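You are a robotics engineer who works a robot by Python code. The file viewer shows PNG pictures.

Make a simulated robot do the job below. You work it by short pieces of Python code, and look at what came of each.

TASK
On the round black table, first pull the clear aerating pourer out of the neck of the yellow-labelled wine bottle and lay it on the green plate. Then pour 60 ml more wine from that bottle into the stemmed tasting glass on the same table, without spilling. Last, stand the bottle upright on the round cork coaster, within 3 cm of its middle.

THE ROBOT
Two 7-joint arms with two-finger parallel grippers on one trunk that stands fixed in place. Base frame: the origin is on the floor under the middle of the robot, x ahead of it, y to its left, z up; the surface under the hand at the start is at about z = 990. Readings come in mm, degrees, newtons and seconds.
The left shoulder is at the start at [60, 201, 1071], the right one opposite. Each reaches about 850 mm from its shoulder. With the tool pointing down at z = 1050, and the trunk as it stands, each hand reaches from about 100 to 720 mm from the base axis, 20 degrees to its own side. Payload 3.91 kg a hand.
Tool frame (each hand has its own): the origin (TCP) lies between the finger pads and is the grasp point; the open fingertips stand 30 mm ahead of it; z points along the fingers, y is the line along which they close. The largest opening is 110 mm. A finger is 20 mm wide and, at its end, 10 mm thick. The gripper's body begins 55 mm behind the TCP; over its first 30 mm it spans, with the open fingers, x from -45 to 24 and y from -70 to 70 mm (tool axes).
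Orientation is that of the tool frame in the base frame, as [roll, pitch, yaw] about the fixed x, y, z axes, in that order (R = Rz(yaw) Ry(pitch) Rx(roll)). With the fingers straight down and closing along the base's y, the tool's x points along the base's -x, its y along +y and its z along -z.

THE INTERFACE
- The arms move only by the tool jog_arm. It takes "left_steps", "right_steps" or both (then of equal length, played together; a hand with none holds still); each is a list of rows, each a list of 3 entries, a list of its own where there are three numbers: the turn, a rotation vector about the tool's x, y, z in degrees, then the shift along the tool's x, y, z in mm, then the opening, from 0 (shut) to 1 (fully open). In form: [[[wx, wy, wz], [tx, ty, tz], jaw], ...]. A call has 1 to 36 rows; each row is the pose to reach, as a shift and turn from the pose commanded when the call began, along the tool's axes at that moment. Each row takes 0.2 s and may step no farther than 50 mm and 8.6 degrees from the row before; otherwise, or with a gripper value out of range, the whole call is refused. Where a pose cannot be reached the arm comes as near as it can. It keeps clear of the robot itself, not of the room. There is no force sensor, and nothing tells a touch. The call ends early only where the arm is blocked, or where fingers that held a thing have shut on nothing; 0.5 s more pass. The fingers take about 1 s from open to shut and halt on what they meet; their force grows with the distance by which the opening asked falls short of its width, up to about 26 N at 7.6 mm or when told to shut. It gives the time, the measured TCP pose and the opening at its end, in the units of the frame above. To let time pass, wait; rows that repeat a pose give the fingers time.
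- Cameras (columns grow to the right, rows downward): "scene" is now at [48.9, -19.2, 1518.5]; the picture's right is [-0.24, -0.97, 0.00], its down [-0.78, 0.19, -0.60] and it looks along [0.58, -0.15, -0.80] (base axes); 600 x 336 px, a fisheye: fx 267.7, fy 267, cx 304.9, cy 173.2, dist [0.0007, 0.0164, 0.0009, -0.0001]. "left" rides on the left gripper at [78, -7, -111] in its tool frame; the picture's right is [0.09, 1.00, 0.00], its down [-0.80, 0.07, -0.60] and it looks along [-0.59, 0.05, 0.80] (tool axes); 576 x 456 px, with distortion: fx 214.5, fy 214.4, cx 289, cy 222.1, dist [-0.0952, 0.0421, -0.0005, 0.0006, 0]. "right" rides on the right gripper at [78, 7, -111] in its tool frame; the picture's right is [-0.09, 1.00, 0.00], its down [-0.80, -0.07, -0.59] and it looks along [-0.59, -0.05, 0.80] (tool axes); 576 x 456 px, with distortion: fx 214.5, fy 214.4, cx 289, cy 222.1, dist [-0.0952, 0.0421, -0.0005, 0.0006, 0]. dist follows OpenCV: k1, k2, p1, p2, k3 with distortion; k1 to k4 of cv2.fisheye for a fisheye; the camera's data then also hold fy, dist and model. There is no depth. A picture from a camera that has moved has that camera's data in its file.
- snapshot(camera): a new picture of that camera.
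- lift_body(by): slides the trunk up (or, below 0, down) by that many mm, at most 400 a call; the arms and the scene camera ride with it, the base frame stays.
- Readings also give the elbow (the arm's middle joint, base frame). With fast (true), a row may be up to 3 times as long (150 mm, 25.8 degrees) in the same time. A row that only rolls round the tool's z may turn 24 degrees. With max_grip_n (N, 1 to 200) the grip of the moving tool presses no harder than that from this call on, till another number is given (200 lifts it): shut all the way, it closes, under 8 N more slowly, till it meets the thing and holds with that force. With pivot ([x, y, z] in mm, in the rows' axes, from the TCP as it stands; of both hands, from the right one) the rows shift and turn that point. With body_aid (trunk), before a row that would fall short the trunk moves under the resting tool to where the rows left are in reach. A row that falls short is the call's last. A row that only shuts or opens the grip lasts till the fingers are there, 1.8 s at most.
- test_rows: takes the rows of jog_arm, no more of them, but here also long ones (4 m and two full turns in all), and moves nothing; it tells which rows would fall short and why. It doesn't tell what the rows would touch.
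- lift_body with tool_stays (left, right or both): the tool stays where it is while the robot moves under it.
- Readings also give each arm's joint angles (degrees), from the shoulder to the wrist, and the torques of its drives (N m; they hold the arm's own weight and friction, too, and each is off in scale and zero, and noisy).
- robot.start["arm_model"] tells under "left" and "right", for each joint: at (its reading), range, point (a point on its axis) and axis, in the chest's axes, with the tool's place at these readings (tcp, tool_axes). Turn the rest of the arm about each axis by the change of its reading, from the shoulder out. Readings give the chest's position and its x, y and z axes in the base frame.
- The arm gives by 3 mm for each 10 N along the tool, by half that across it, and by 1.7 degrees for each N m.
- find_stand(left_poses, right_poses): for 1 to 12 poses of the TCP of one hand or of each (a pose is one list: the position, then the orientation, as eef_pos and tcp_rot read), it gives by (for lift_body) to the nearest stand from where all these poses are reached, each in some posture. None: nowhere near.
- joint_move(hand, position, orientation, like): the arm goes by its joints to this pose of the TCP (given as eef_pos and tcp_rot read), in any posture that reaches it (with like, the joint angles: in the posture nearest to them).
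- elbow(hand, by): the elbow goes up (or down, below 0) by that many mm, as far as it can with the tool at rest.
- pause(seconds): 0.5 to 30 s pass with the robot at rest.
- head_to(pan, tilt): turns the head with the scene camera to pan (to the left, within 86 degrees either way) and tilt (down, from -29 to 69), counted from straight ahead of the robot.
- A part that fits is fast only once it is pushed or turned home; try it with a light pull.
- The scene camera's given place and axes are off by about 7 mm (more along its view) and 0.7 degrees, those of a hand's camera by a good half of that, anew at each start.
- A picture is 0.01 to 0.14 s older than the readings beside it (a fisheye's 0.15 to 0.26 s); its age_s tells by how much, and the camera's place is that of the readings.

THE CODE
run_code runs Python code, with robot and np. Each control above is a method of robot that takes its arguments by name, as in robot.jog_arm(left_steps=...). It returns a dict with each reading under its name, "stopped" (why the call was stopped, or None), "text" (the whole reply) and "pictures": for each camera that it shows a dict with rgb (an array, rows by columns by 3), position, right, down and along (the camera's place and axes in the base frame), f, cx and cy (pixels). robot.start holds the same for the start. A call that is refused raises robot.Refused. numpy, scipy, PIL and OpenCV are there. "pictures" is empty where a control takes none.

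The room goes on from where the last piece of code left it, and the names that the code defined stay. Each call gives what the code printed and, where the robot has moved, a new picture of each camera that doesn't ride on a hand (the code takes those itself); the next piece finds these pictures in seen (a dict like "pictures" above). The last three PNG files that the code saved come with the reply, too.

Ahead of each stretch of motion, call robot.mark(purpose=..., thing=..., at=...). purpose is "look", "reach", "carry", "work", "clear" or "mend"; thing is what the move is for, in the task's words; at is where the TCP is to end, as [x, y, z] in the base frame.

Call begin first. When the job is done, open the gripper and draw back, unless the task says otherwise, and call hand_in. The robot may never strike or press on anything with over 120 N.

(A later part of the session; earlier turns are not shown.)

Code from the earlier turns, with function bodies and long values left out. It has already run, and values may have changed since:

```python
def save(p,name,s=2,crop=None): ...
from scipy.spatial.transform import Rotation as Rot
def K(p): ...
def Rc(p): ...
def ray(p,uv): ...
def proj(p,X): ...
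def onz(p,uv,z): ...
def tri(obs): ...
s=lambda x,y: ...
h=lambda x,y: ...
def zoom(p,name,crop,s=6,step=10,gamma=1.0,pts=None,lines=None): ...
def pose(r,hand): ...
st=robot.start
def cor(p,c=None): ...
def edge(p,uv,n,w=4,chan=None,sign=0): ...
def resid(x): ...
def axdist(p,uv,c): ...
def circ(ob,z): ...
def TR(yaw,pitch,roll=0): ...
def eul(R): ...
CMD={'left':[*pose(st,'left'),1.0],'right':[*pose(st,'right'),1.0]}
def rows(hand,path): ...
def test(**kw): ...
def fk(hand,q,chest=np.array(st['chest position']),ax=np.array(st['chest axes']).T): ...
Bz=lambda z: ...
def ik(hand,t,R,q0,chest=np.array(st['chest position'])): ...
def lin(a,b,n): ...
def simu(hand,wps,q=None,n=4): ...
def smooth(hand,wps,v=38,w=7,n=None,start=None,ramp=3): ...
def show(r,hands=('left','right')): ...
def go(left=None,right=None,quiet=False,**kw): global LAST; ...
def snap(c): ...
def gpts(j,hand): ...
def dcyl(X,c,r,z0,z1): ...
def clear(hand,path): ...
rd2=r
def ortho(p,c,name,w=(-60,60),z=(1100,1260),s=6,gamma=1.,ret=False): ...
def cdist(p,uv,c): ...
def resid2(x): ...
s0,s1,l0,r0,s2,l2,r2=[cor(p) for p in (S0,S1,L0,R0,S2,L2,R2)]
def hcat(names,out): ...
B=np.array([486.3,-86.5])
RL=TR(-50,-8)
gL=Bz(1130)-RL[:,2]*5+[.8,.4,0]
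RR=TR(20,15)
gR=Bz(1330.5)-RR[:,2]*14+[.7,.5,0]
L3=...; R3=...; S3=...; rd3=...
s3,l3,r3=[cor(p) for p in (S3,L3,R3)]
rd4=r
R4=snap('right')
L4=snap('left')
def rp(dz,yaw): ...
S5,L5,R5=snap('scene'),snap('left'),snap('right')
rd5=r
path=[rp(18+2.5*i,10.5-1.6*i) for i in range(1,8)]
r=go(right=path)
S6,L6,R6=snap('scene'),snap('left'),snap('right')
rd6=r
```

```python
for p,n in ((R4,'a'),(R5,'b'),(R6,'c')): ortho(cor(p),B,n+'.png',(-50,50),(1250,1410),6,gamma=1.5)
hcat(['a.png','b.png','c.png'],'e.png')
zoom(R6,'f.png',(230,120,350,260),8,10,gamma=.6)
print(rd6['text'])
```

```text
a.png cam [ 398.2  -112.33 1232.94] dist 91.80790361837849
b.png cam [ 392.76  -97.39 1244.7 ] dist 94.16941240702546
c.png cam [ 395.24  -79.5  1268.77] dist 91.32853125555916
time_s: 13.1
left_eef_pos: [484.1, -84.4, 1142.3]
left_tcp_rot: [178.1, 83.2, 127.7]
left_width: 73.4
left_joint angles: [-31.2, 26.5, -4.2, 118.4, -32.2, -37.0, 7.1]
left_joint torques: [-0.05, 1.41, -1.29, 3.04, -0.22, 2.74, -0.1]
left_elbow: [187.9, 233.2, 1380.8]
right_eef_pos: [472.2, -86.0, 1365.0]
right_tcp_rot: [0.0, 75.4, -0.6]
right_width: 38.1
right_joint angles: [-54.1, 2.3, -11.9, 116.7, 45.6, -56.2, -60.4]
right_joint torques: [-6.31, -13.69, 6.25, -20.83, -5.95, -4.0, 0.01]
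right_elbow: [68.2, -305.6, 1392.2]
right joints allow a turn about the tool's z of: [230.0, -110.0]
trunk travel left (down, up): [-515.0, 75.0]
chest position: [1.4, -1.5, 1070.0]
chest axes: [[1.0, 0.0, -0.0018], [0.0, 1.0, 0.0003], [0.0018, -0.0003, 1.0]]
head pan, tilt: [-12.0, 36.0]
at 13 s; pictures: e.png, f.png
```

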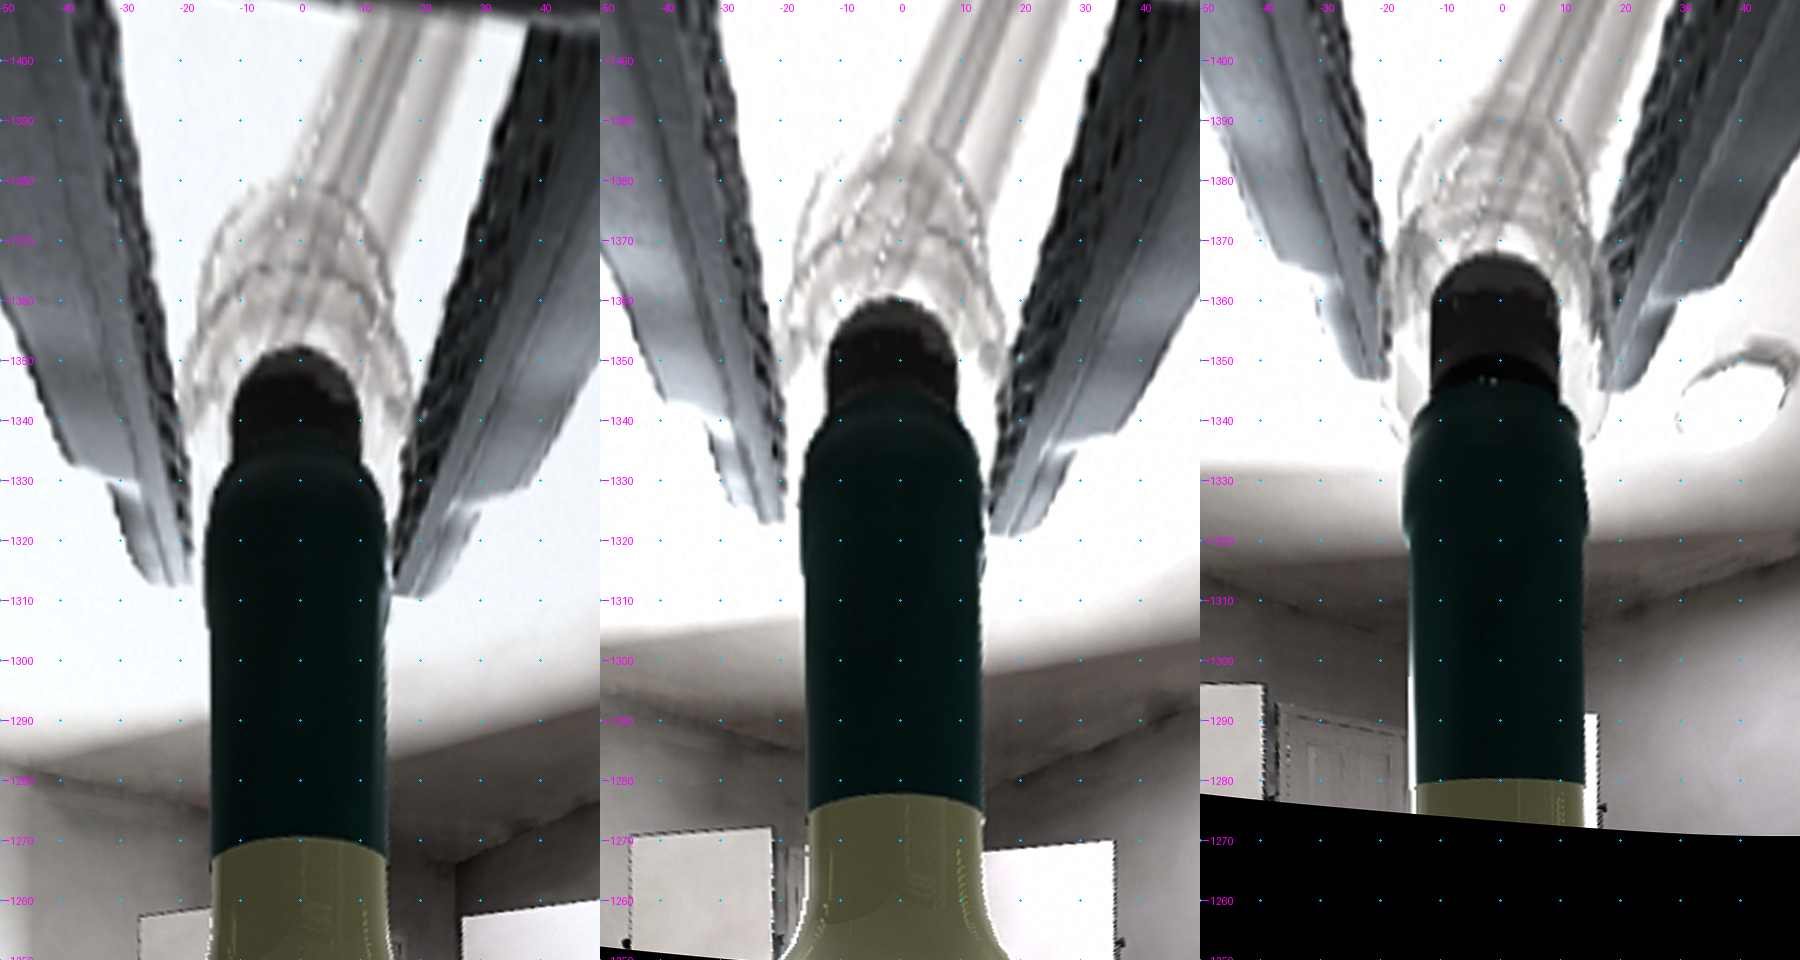

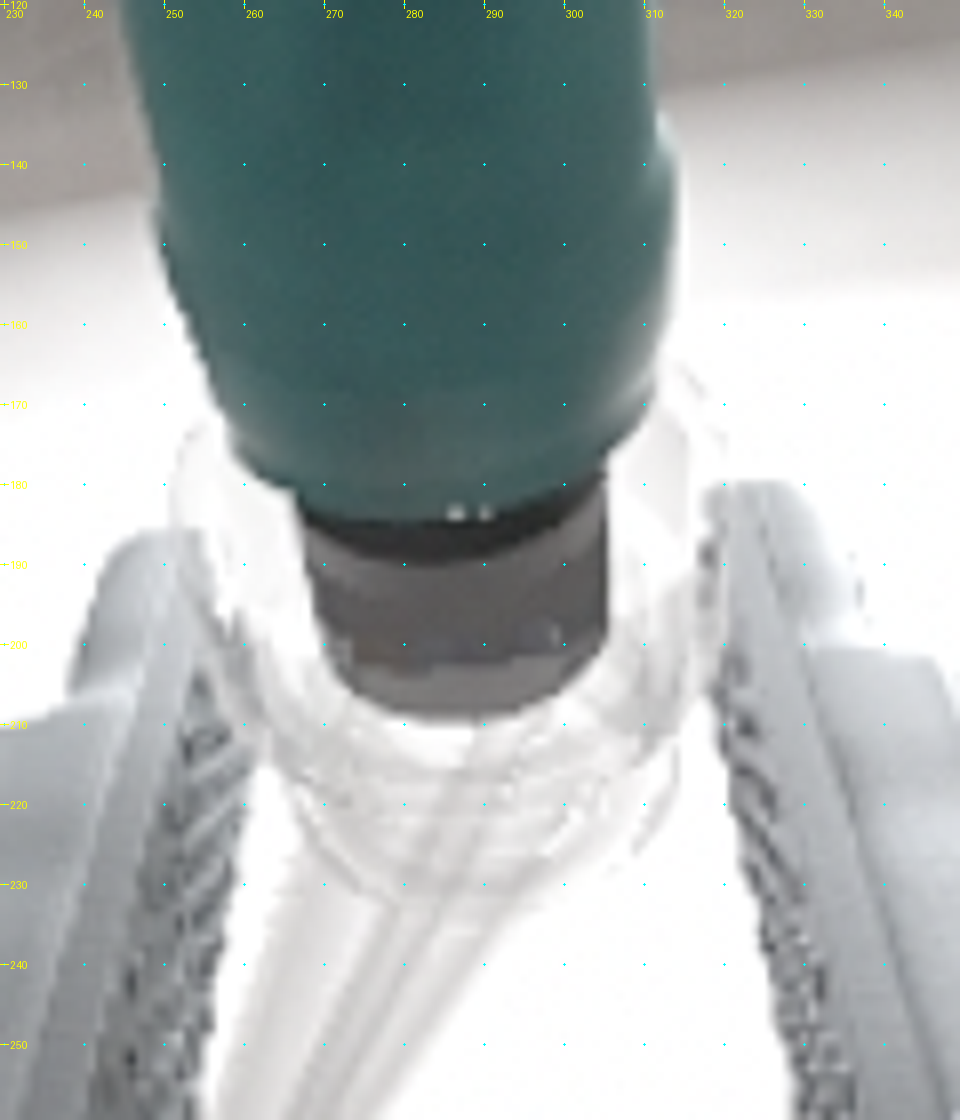

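```python
def jac(hand,q):
    q=np.array(q,float);t,R,_=fk(hand,q);J=np.zeros((6,7))
    for i in range(7):
        q2=q.copy();q2[i]+=.01;t2,R2,_=fk(hand,q2);J[:3,i]=(t2-t)/1000/np.radians(.01);J[3:,i]=Rot.from_matrix(R2@R.T).as_rotvec()/np.radians(.01)
    return J
def gravreg(hand,q):
    "torque per kg at a few points along the arm"
    def hs(q):
        t,R,p=fk(hand,q);return np.array([p[3][2],p[5][2],t[2]])/1000*9.81
    q=np.array(q,float);return np.array([(hs(q+np.eye(7)[i]*.01)-hs(q))/np.radians(.01) for i in range(7)])
GM={}
for h_ in('left','right'):
    A=np.vstack([gravreg(h_,r[h_+'_joint angles']) for r in(st,rd2,rd3)]);b=np.concatenate([r[h_+'_joint torques'] for r in(st,rd2,rd3)])
    GM[h_]=np.linalg.lstsq(A,b,rcond=None)[0];print(GM[h_],A@GM[h_]-b)
def wrench(r,h_):
    q=r[h_+'_joint angles'];tau=np.array(r[h_+'_joint torques'])-gravreg(h_,q)@GM[h_];W=1/np.array([.6,.6,.6,.5,.15,.15,.05])
    return np.linalg.lstsq(jac(h_,q).T*W[:,None],tau*W,rcond=None)[0]
for r in(rd3,rd4,rd5,rd6): print(wrench(r,'left'),wrench(r,'right'))
```

```text
[5.06 1.28 0.5 ] [-0.59  0.81 -0.25 -0.6  -0.01  0.08  0.01 -0.23  1.38 -0.34 -0.73 -0.14
  0.01  0.07 -0.87  0.15 -0.09 -0.81 -0.09  0.05  0.05]
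[2.7  1.55 0.61] [ 0.04  0.69 -0.13 -0.72 -0.08  0.02 -0.    0.21 -0.12 -0.16 -0.45 -0.04
 -0.01  0.01  0.46  0.49 -0.2  -0.33 -0.06  0.07 -0.02]
[-2.55  2.12 -1.26 -0.27 -0.35  0.3 ] [-3.21  0.04  0.28  0.03  0.21 -0.3 ]
[ 0.63  3.6  -1.04 -0.43 -0.38  0.08] [-2.38  1.16  0.49  0.1   0.14 -0.46]
[  2.53  -0.57 -20.25  -0.79  -0.62  -0.12] [-4.25 -2.91 28.82 -0.11 -0.03  0.45]
[  5.21  -2.54 -26.81  -1.19  -1.05  -0.39] [-0.4  -1.33 30.93 -0.09 -0.86  0.33]
at 13 s; pictures: none, as the robot has not moved
```

```python
def rj(dz,yaw,j): a=rp(dz,yaw); return (a[0],a[1],j)
path=[rp(31,-.7),rp(23,-.7),rp(16,-.7),rj(16,-.7,.42),rj(10,-.7,.42),rj(3,-.7,.42),rj(0,-.7,.42)]
robot.mark(purpose='mend',thing='clear aerating pourer',at=path[-1][0].tolist())
r=go(right=path); show(r,['left']);print(wrench(r,'left'),wrench(r,'right'))
R7=snap('right');rd7=r
ortho(cor(R7),B,'a.png',(-50,50),(1250,1410),6,gamma=1.5)
```

```text
t 15.9 stopped None
right [ 472.1  -87.3 1329.4] [-0.3 74.8 -0.8] w 45.7 dcmd [-1.38 -1.47  2.52] [-0.08 -0.2   0.19] 
  q [-52.4   4.4 -12.5 121.6  40.5 -60.1 -52.8] tq [-2.08 -3.01  2.19 -6.26 -0.84 -0.79  0.01] elb [  78.1 -298.4 1394.1]
t 15.9 stopped None
left [ 484.   -82.7 1129.3] [178.7  81.8 128.4] w 73.4 dcmd [ 0.08 -0.39 -1.4 ] [ 0.27 -0.02 -0.31] 
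  q [-31.2  27.5  -4.6 119.  -31.8 -37.    6.5] tq [ -4.67 -14.85   3.46  -6.5    0.11  -2.61   0.07] elb [ 193.9  229.2 1380.3]
[-2.92  2.56  7.32 -0.24 -0.08 -0.11] [-0.91  0.96 -1.74  0.07 -0.36 -0.22]
a.png cam [ 394.95  -81.7  1234.37] dist 91.47582945965439
at 16 s; pictures: scene, a.png
```

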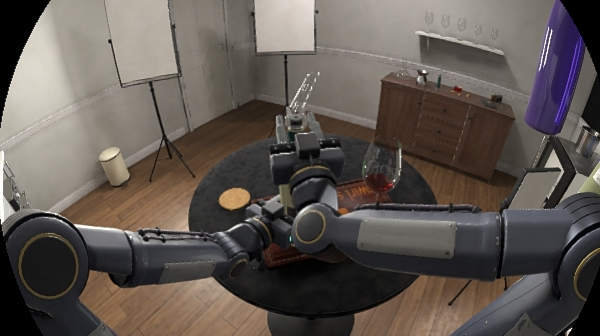

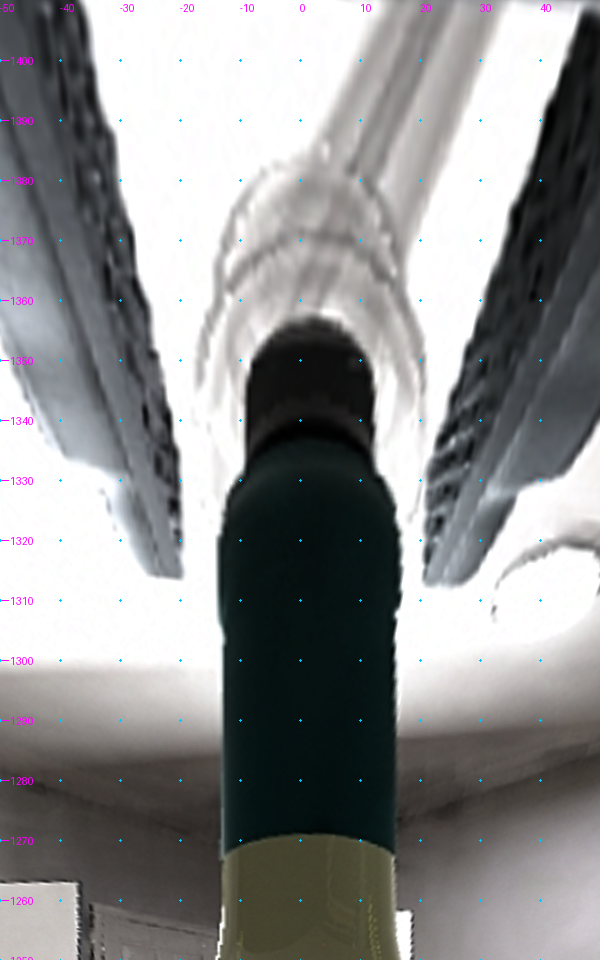

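```python
seq=[(0,-.7),(4,1),(8,5),(11.5,11),(13.5,17),(14.5,23),(15.5,29),(16.3,34),(16.8,36),(17.3,33),(18.2,27),(19.1,21),(20,15),(21,9),(22,3),(22.5,0)]
path=[rp(*a) for a in seq]
t=test(right=path)
robot.mark(purpose='work',thing='clear aerating pourer',at=path[-1][0].tolist())
r=go(right=path); show(r,['left']);print(wrench(r,'left'),wrench(r,'right'))
R8=snap('right');L8=snap('left');rd8=r
ortho(cor(R8),B,'a.png',(-50,50),(1250,1410),6,gamma=1.5);save(R8,'r.png',1.5);save(L8,'l.png',1.5)
```

```text
every row is in reach
t 20.0 stopped None
right [ 471.9  -87.3 1349.8] [-0.2 75.7  0.4] w 37.6 dcmd [-1.58 -1.3   0.42] [-0.05  0.7   0.59] 
  q [-49.4   2.2  -8.3 119.   43.3 -55.9 -57.5] tq [ -5.7  -11.83   5.55 -18.1   -4.45  -3.57  -0.08] elb [  66.7 -308.9 1393.2]
t 20.0 stopped None
left [ 483.8  -84.4 1139.3] [-178.5   82.9  130.6] w 71.7 dcmd [-0.12 -2.09  8.6 ] [-0.81 -0.43 -0.89] 
  q [-30.7  26.8  -3.8 118.4 -33.  -36.9   7.9] tq [-1.23 -3.4  -0.32  0.56 -0.28  1.47 -0.2 ] elb [ 190.9  231.9 1380.9]
[  2.38   0.27 -16.7   -0.59  -0.67  -0.45] [-0.36  1.2  25.82  0.02 -0.06 -0.39]
a.png cam [ 393.94  -82.77 1255.89] dist 92.43467866882051
at 20 s; pictures: scene, a.png, r.png, l.png
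```

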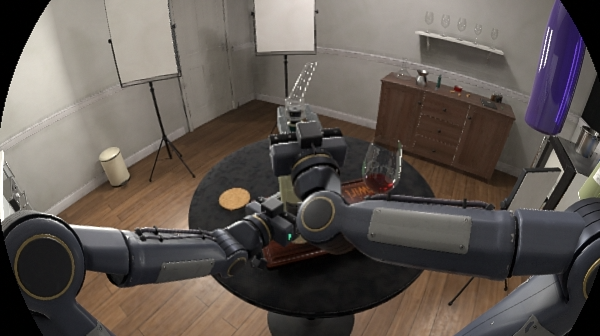

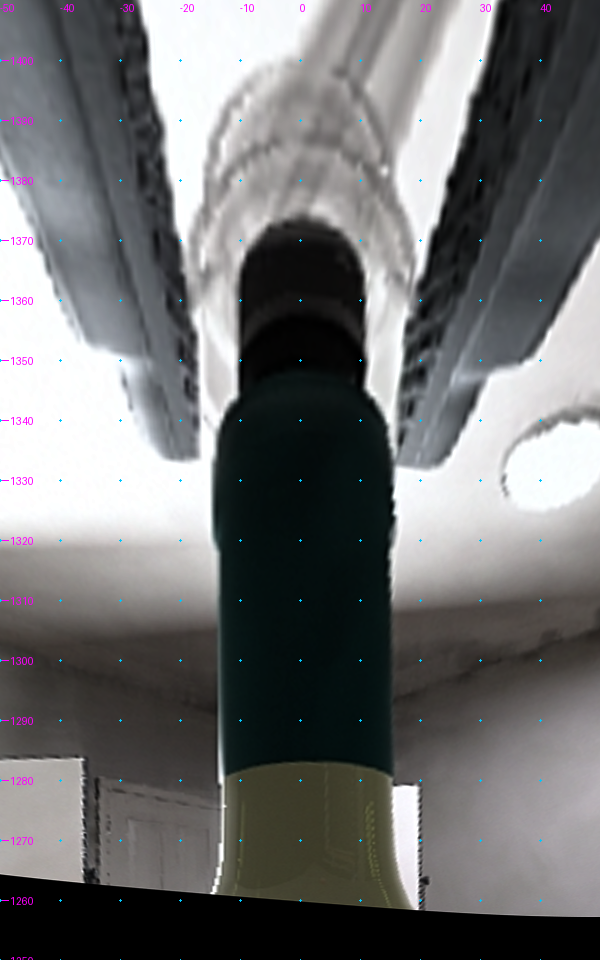

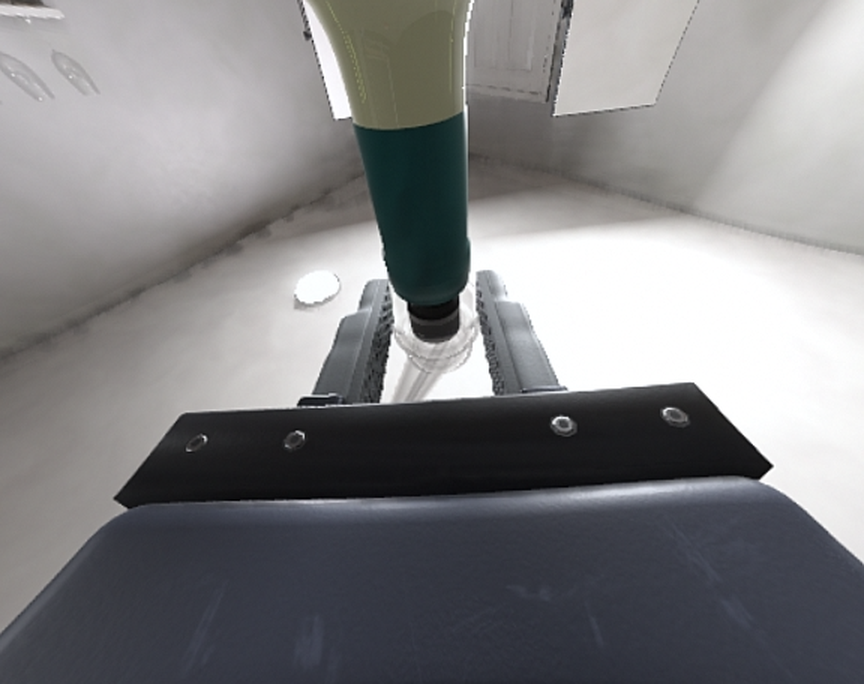

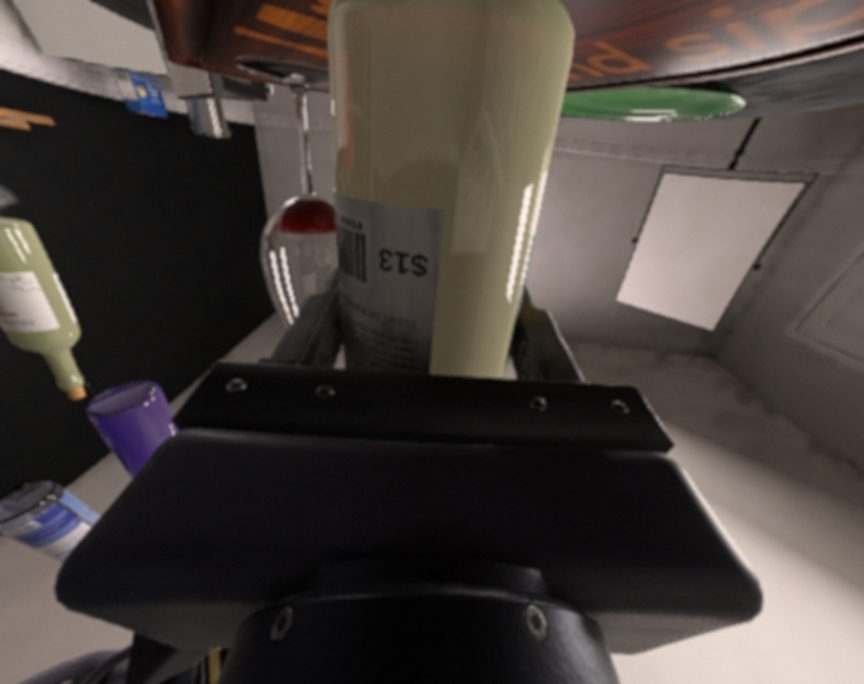

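```python
ys=[3,9,16,23,30,36,39,36,30,23,16,9,3,0]
cum=np.cumsum(np.abs(np.diff([0]+ys)))
path=[rp(22+c*.095,y) for c,y in zip(cum,ys)]; print(22+cum[-1]*.095)
robot.mark(purpose='work',thing='clear aerating pourer',at=path[-1][0].tolist())
r=go(right=path); show(r,['left']);print(wrench(r,'left'),wrench(r,'right'))
R9=snap('right');L9=snap('left');rd9=r
ortho(cor(R9),B,'a.png',(-50,50),(1250,1410),6,gamma=1.5);save(R9,'r.png',1.5);save(L9,'l.png',1.5)
```

```text
29.41
t 24.0 stopped None
right [ 472.   -86.5 1357.3] [-0.1 75.3  0.3] w 38.0 dcmd [-1.48 -0.5   1.01] [-0.03  0.3   0.4 ] 
  q [-51.1   2.   -9.6 117.8  43.9 -55.5 -58.6] tq [ -6.23 -10.99   5.62 -17.21  -4.31  -3.11   0.  ] elb [  66.7 -308.9 1393.2]
t 24.0 stopped None
left [ 484.1  -84.  1138.9] [-179.2   83.4  130.6] w 71.7 dcmd [ 0.18 -1.69  8.2 ] [-1.13 -0.83 -0.19] 
  q [-31.2  27.   -4.3 118.7 -31.7 -37.8   6.8] tq [-1.1  -3.53  0.5   0.22 -0.24  1.21 -0.14] elb [ 191.7  230.9 1379.7]
[  2.78  -0.56 -16.59  -0.79  -0.77  -0.47] [-1.75  1.51 23.95  0.06 -0.05 -0.24]
a.png cam [ 395.16  -80.81 1262.97] dist 91.31669738181598
at 24 s; pictures: scene, a.png, r.png, l.png
```

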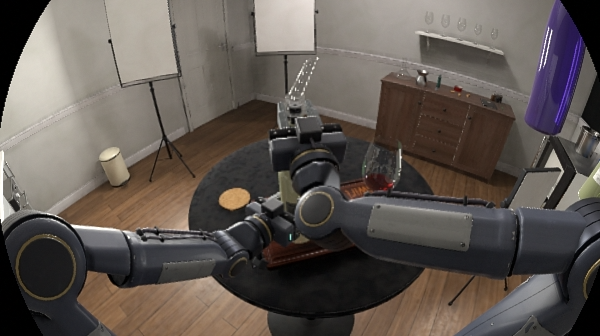

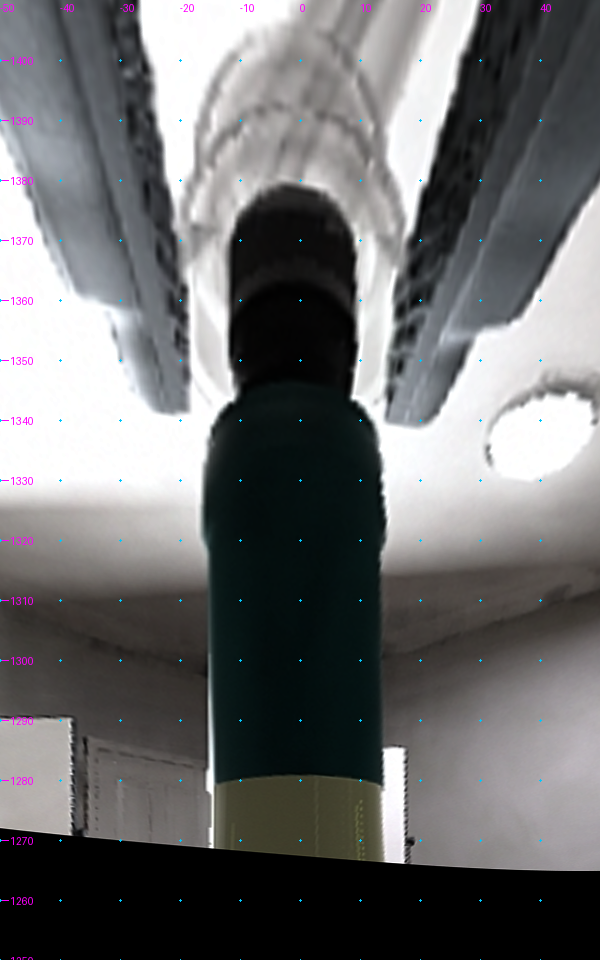

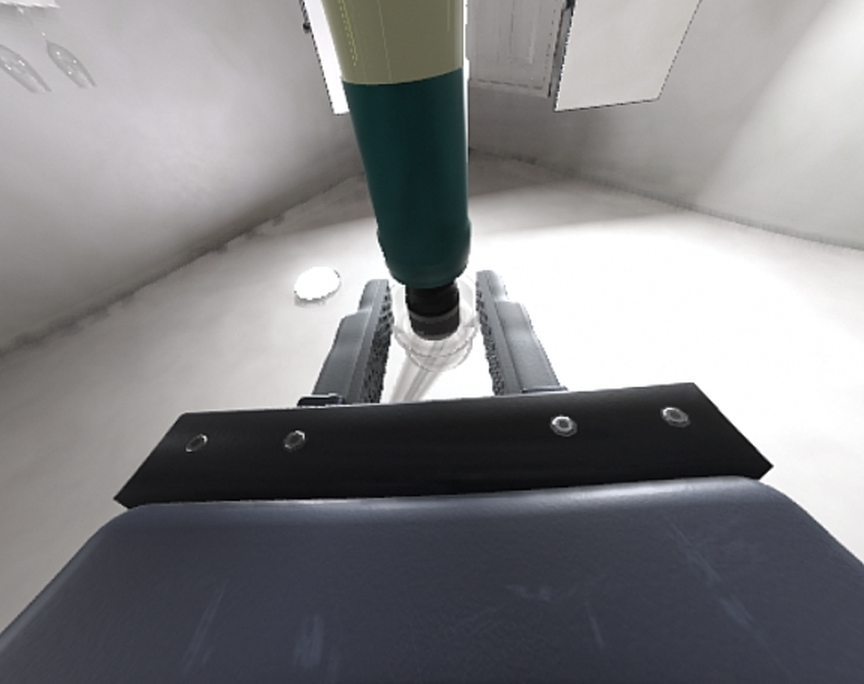

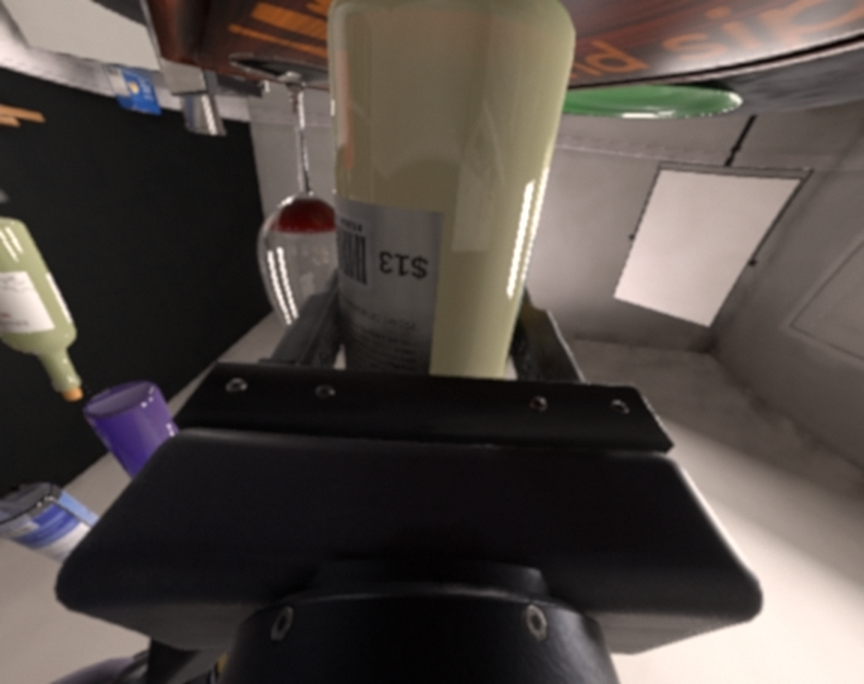

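```python
path=[rp(29.4+c*.115,y) for c,y in zip(cum,ys)]; print(29.4+cum[-1]*.115)
robot.mark(purpose='work',thing='clear aerating pourer',at=path[-1][0].tolist())
r=go(right=path); show(r,['left']);print(wrench(r,'left'),wrench(r,'right'))
R10=snap('right');L10=snap('left');rd10=r
ortho(cor(R10),B,'a.png',(-50,50),(1260,1420),6,gamma=.8);save(R10,'r.png',1.5);save(L10,'l.png',1.5)
```

```text
38.37
t 27.3 stopped None
right [ 470.8  -86.1 1367.2] [ 0.7 75.1  1.6] w 37.8 dcmd [-2.68 -0.1   1.95] [0.18 0.1  0.92] 
  q [-47.5   1.3  -5.7 116.7  44.4 -54.2 -59.9] tq [ -5.45 -10.91   5.36 -16.27  -3.97  -3.04  -0.17] elb [  63.2 -311.1 1390.8]
t 27.3 stopped None
left [ 483.6  -84.5 1138.1] [-179.5   83.4  129.7] w 71.7 dcmd [-0.32 -2.19  7.4 ] [-1.12 -0.85 -0.8 ] 
  q [-30.6  27.2  -3.9 118.6 -32.9 -37.9   7.5] tq [-1.29 -4.9  -0.09 -0.44  0.12  1.04 -0.04] elb [ 194.8  231.6 1383.4]
[  1.94   0.11 -13.86  -0.59  -0.53   0.03] [-2.54  1.12 21.56 -0.04 -0.06 -0.52]
a.png cam [ 394.03  -81.55 1272.41] dist 92.40205797552669
at 27 s; pictures: scene, a.png, r.png, l.png
```

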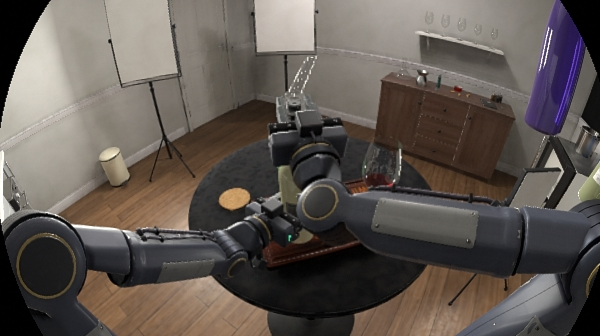

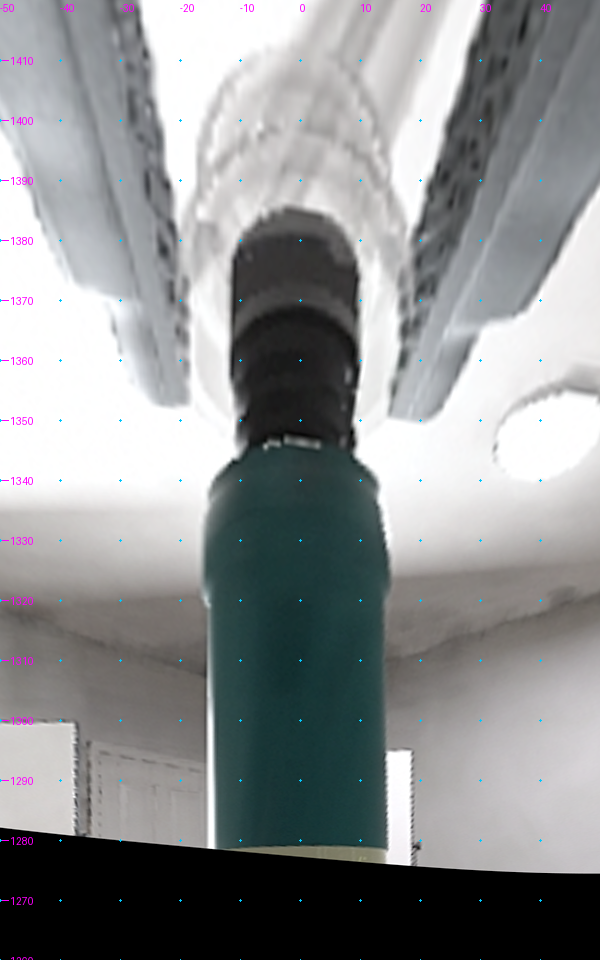

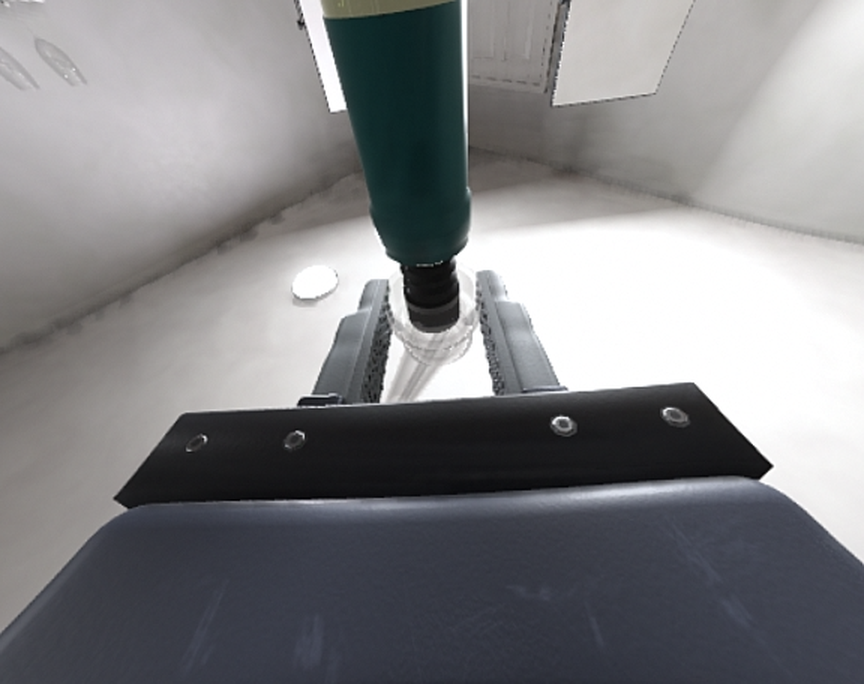

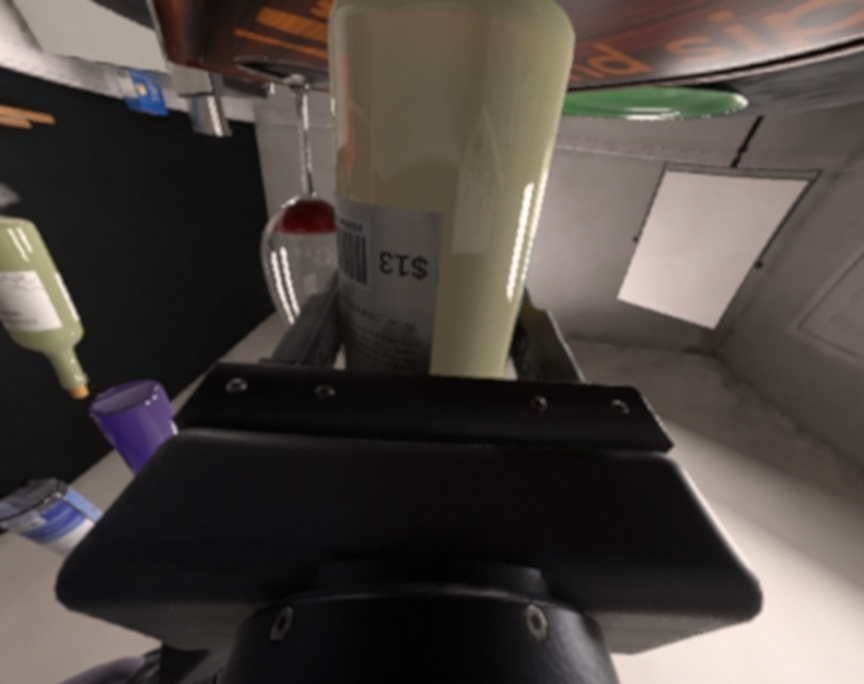

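```python
path=[rp(38.37+c*.1,y) for c,y in zip(cum,ys)]; print(38.37+cum[-1]*.1)
robot.mark(purpose='work',thing='clear aerating pourer',at=path[-1][0].tolist())
r=go(right=path); show(r,['left']);print(wrench(r,'left'),wrench(r,'right'))
R11=snap('right');L11=snap('left');rd11=r
ortho(cor(R11),B,'a.png',(-50,50),(1270,1430),6,gamma=.8);save(R11,'r.png',1.5);save(L11,'l.png',1.5)
```

```text
46.17
t 30.3 stopped None
right [ 472.7  -86.  1378.8] [ 1.  74.5  1.5] w 37.8 dcmd [-0.78  0.    5.75] [ 0.27 -0.5   0.54] 
  q [-49.5   1.3  -6.9 114.8  45.8 -54.  -62. ] tq [-2.35 -3.05  2.07 -7.18 -0.94 -0.61  0.03] elb [  61.  -311.4 1389.3]
t 30.3 stopped None
left [ 484.2  -84.4 1131.1] [-179.3   81.9  130.5] w 71.7 dcmd [ 0.28 -2.09  0.4 ] [ 0.01  0.14 -0.19] 
  q [-31.3  27.3  -4.5 119.  -31.6 -37.    6.6] tq [ -4.72 -16.24   3.23  -6.81   0.23  -2.82  -0.01] elb [ 191.6  231.  1377.4]
[-5.16  4.3  10.03  0.03 -0.04  0.29] [-0.08  0.97 -0.07  0.08 -0.15 -0.17]
a.png cam [ 396.03  -80.87 1283.6 ] dist 90.44368032369265
at 30 s; pictures: scene, a.png, r.png, l.png
```

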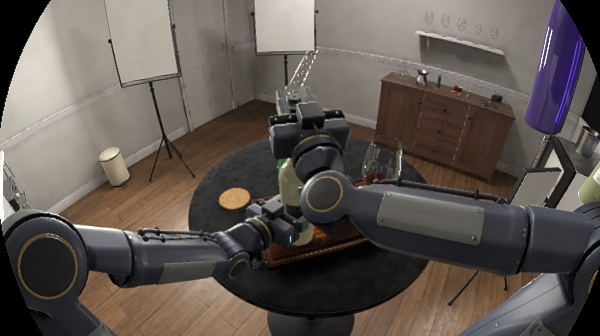

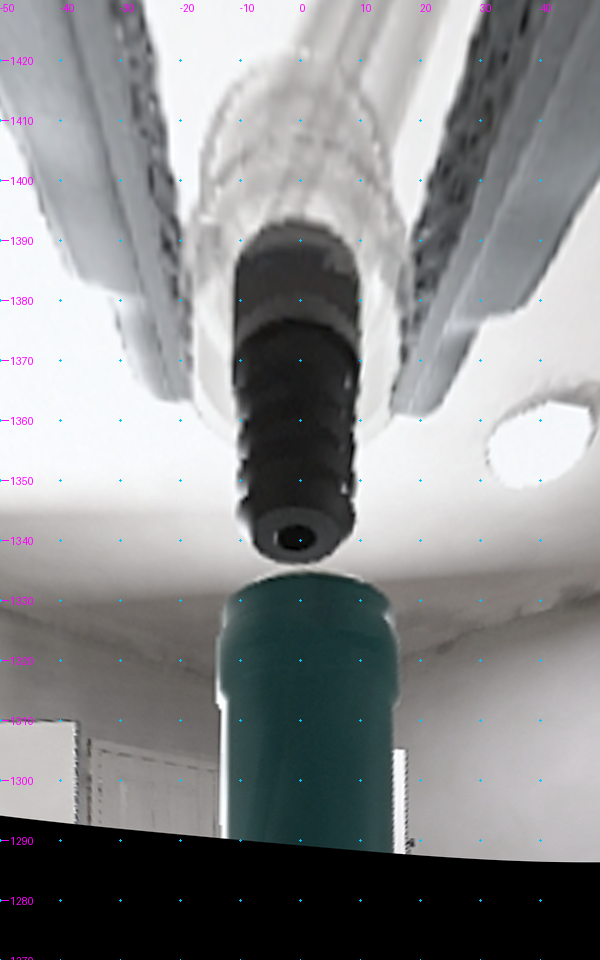

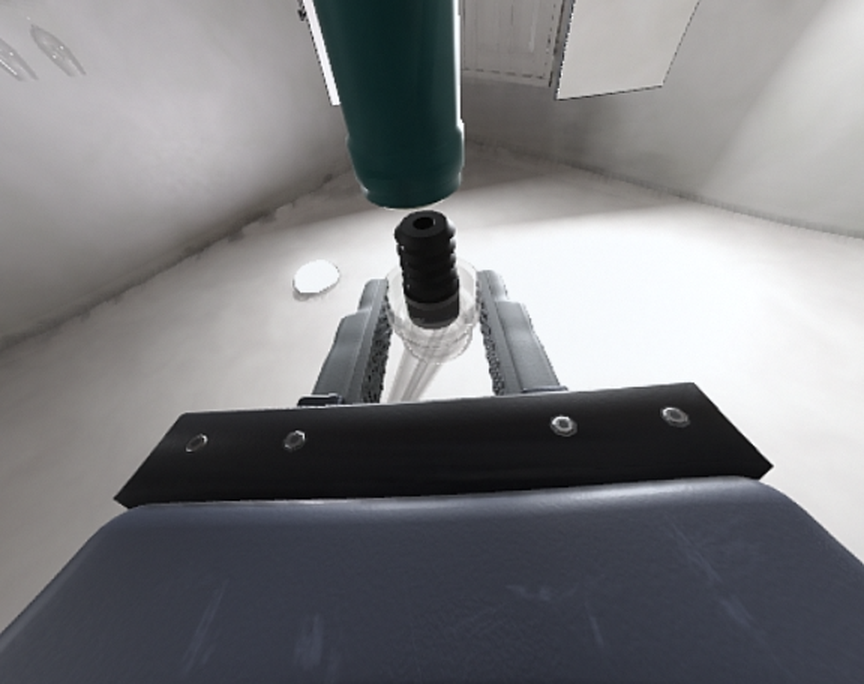

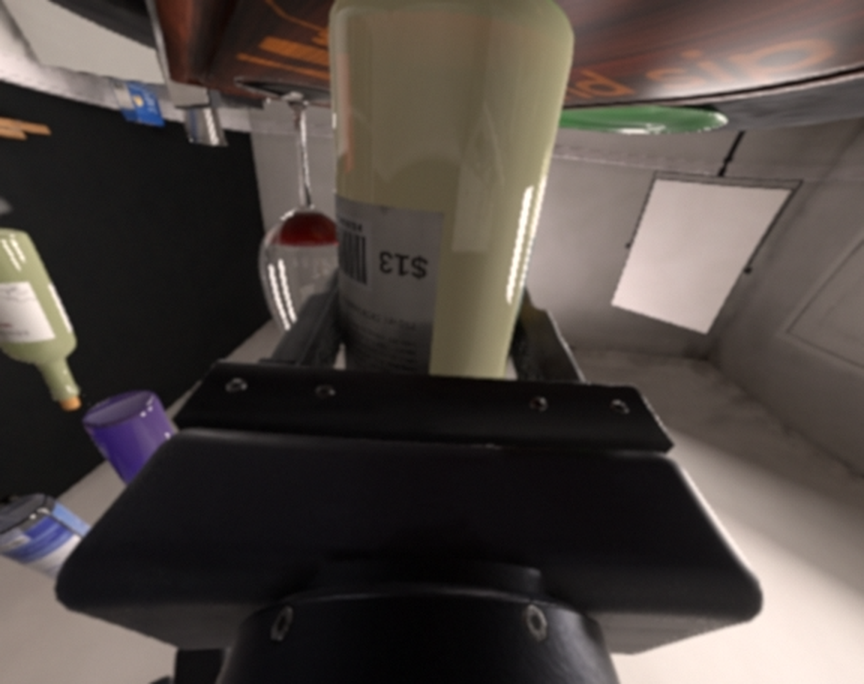

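```python
t_,R_=pose(rd11,'left'); LIP=R_.T@(np.array([486,-87.5,1327])-t_); BASE=R_.T@(np.array([487,-87.5,1028])-t_);print(LIP,BASE)
t_,R_=pose(rd11,'right'); COL=R_.T@(np.array([486.3,-85.5,1373])-t_);print(COL)
w=[([488,-92,1398],TR(-1,6),0),([600,-130,1350],TR(-15,-25),0),([735,-145,1190],TR(-28,-48),0),([775,-152,1085],TR(-30,-53),0),([782,-153,1029],TR(-30,-55),0)]
test(right=w);simu('right',w,n=8)
test(left=[(gL+[4,135,12],RL,0)])
S11=snap('scene');zoom(S11,'s.png',(240,30,430,220),5,20,gamma=.8)
```

```text
[-194.44   -0.94  -24.1 ] [101.48   0.34  18.66]
[ 9.23  0.35 11.56]
every row is in reach
[-50.   2.  -7. 105.  65. -47. -81.] err 0.0 elbow [  66. -311. 1390.] wrist [ 284.  -89. 1377.]
[ -38.   21.   -7.   71.  113.  -56. -121.] err 0.0 elbow [ 155. -240. 1392.] wrist [ 420.  -82. 1437.]
[ -21.   56.   -2.   29.  133.  -72. -133.] err 0.0 elbow [ 322. -172. 1281.] wrist [ 614.  -81. 1342.]
[ -15.   71.   -1.   16.  135.  -71. -134.] err 0.0 elbow [ 368. -161. 1203.] wrist [ 668.  -90. 1249.]
[ -13.   74.   -0.   18.  136.  -68. -133.] err 0.0 elbow [ 376. -164. 1182.] wrist [ 680.  -94. 1197.]
every row is in reach
at 30 s; pictures: scene, s.png
```

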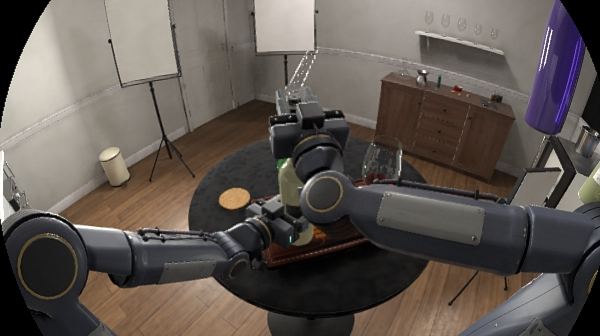

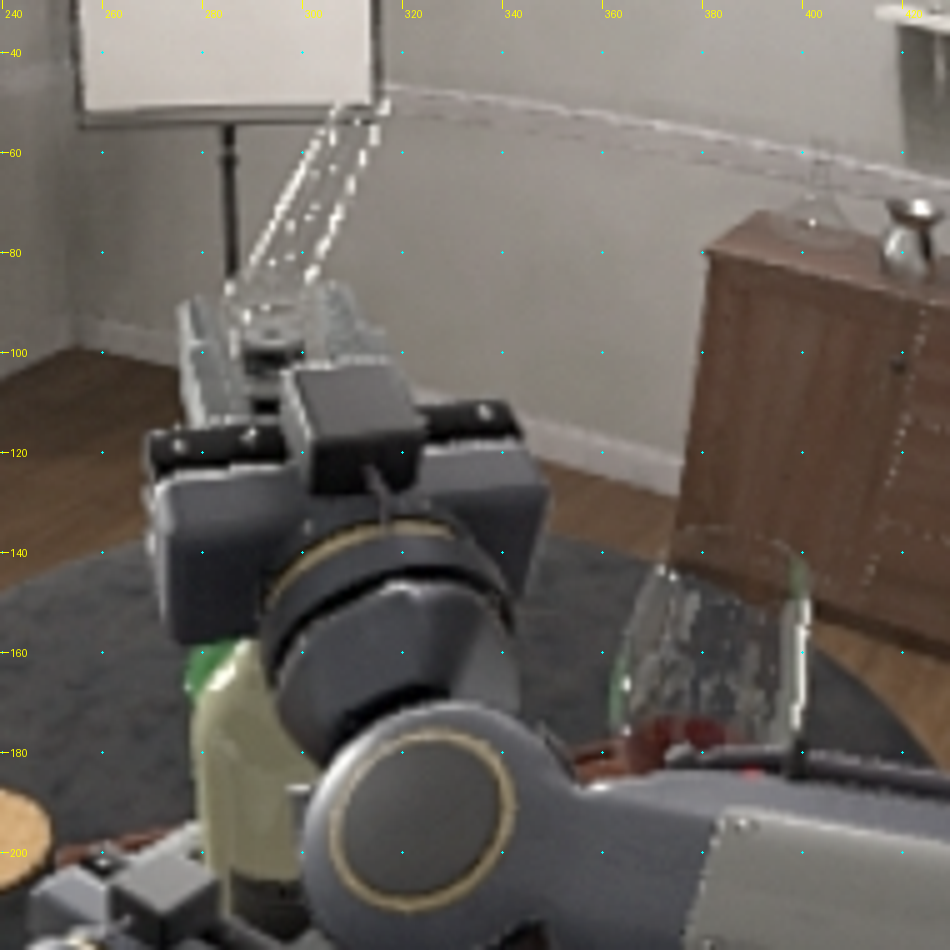

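```python
pl=smooth('left',[(gL+[1,25,9],RL,0),(gL+[4,135,14],RL,0)],v=30,ramp=2.5)
c0=CMD['right']; pre=[(c0[0]+[0,-1,4],TR(0,14.5),0),(c0[0]+[1,-2,10],TR(0,13.5),0)]
pr=pre+smooth('right',w[:3],start=pre[-1],v=36,ramp=2.5)
print(len(pl),len(pr)); pl=pl+[pl[-1]]*(len(pr)-len(pl))
for a,b in list(zip(pl,pr))[:9]:
    X=b[0]+gpts(.35,'right')@b[1].T; c=(a[0]+a[1]@LIP); print(c,b[0],min(dcyl(X,c,16,1200,c[2]),dcyl(X,c,39,1000,c[2]-85)))
t=test(left=pl,right=pr)
if 'every row' in t['text']:
    robot.mark(purpose='carry',thing='clear aerating pourer',at=pr[-1][0].tolist())
    r=go(left=pl,right=pr)
    S12,L12,R12=snap('scene'),snap('left'),snap('right'); rd12=r
    save(L12,'l.png');save(R12,'r.png');zoom(S12,'s.png',(170,50,470,336),4,20,gamma=.8)
```

```text
8 17
[ 485.48  -79.97 1329.01] [ 473.48  -87.   1377.05] 36.48212855905552
[ 486.07  -65.31 1334.71] [ 474.48  -88.   1383.05] 36.42560252495566
[ 486.9   -40.86 1337.32] [ 476.94  -88.7  1387.12] 38.55280779444814
[ 487.66  -16.3  1338.92] [ 484.25  -90.86 1396.61] 46.17902077188952
[ 488.34    8.29 1339.97] [ 500.01  -96.13 1396.67] 46.478185553324025
[ 488.9    31.92 1340.49] [ 518.7  -103.36 1391.34] 56.41560283843617
[ 489.18   45.7  1340.6 ] [ 539.49 -111.54 1382.85] 68.78410179760031
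[ 489.25   49.64 1340.6 ] [ 562.34 -119.88 1371.6 ] 74.07967679808586
[ 489.25   49.64 1340.6 ] [ 587.67 -127.41 1357.43] 74.55746047304879
every row is in reach
t 34.9 stopped None
left [ 488.5   51.4 1145.4] [-179.2   82.   130.8] w 71.7 dcmd [ 0.58 -1.29  0.7 ] [-0.07  0.08  0.01] 
  q [-11.   14.1  -5.6 122.8 -67.6 -41.4  30.3] tq [ -4.92 -13.62   4.05  -6.31   1.32  -2.44   0.04] elb [ 141.2  300.5 1384. ]
right [ 730.1 -142.8 1200.1] [179.3  42.7 151.8] w 37.8 dcmd [-4.9  2.2 10.1] [ 0.13 -0.86  0.27] 
  q [ -21.7   53.4   -2.1   32.5  131.9  -70.6 -131.4] tq [ -6.79 -19.28   1.    -6.38  -0.57   0.51  -0.04] elb [ 312.7 -178.1 1294. ]
at 35 s; pictures: scene, l.png, r.png, s.png
```

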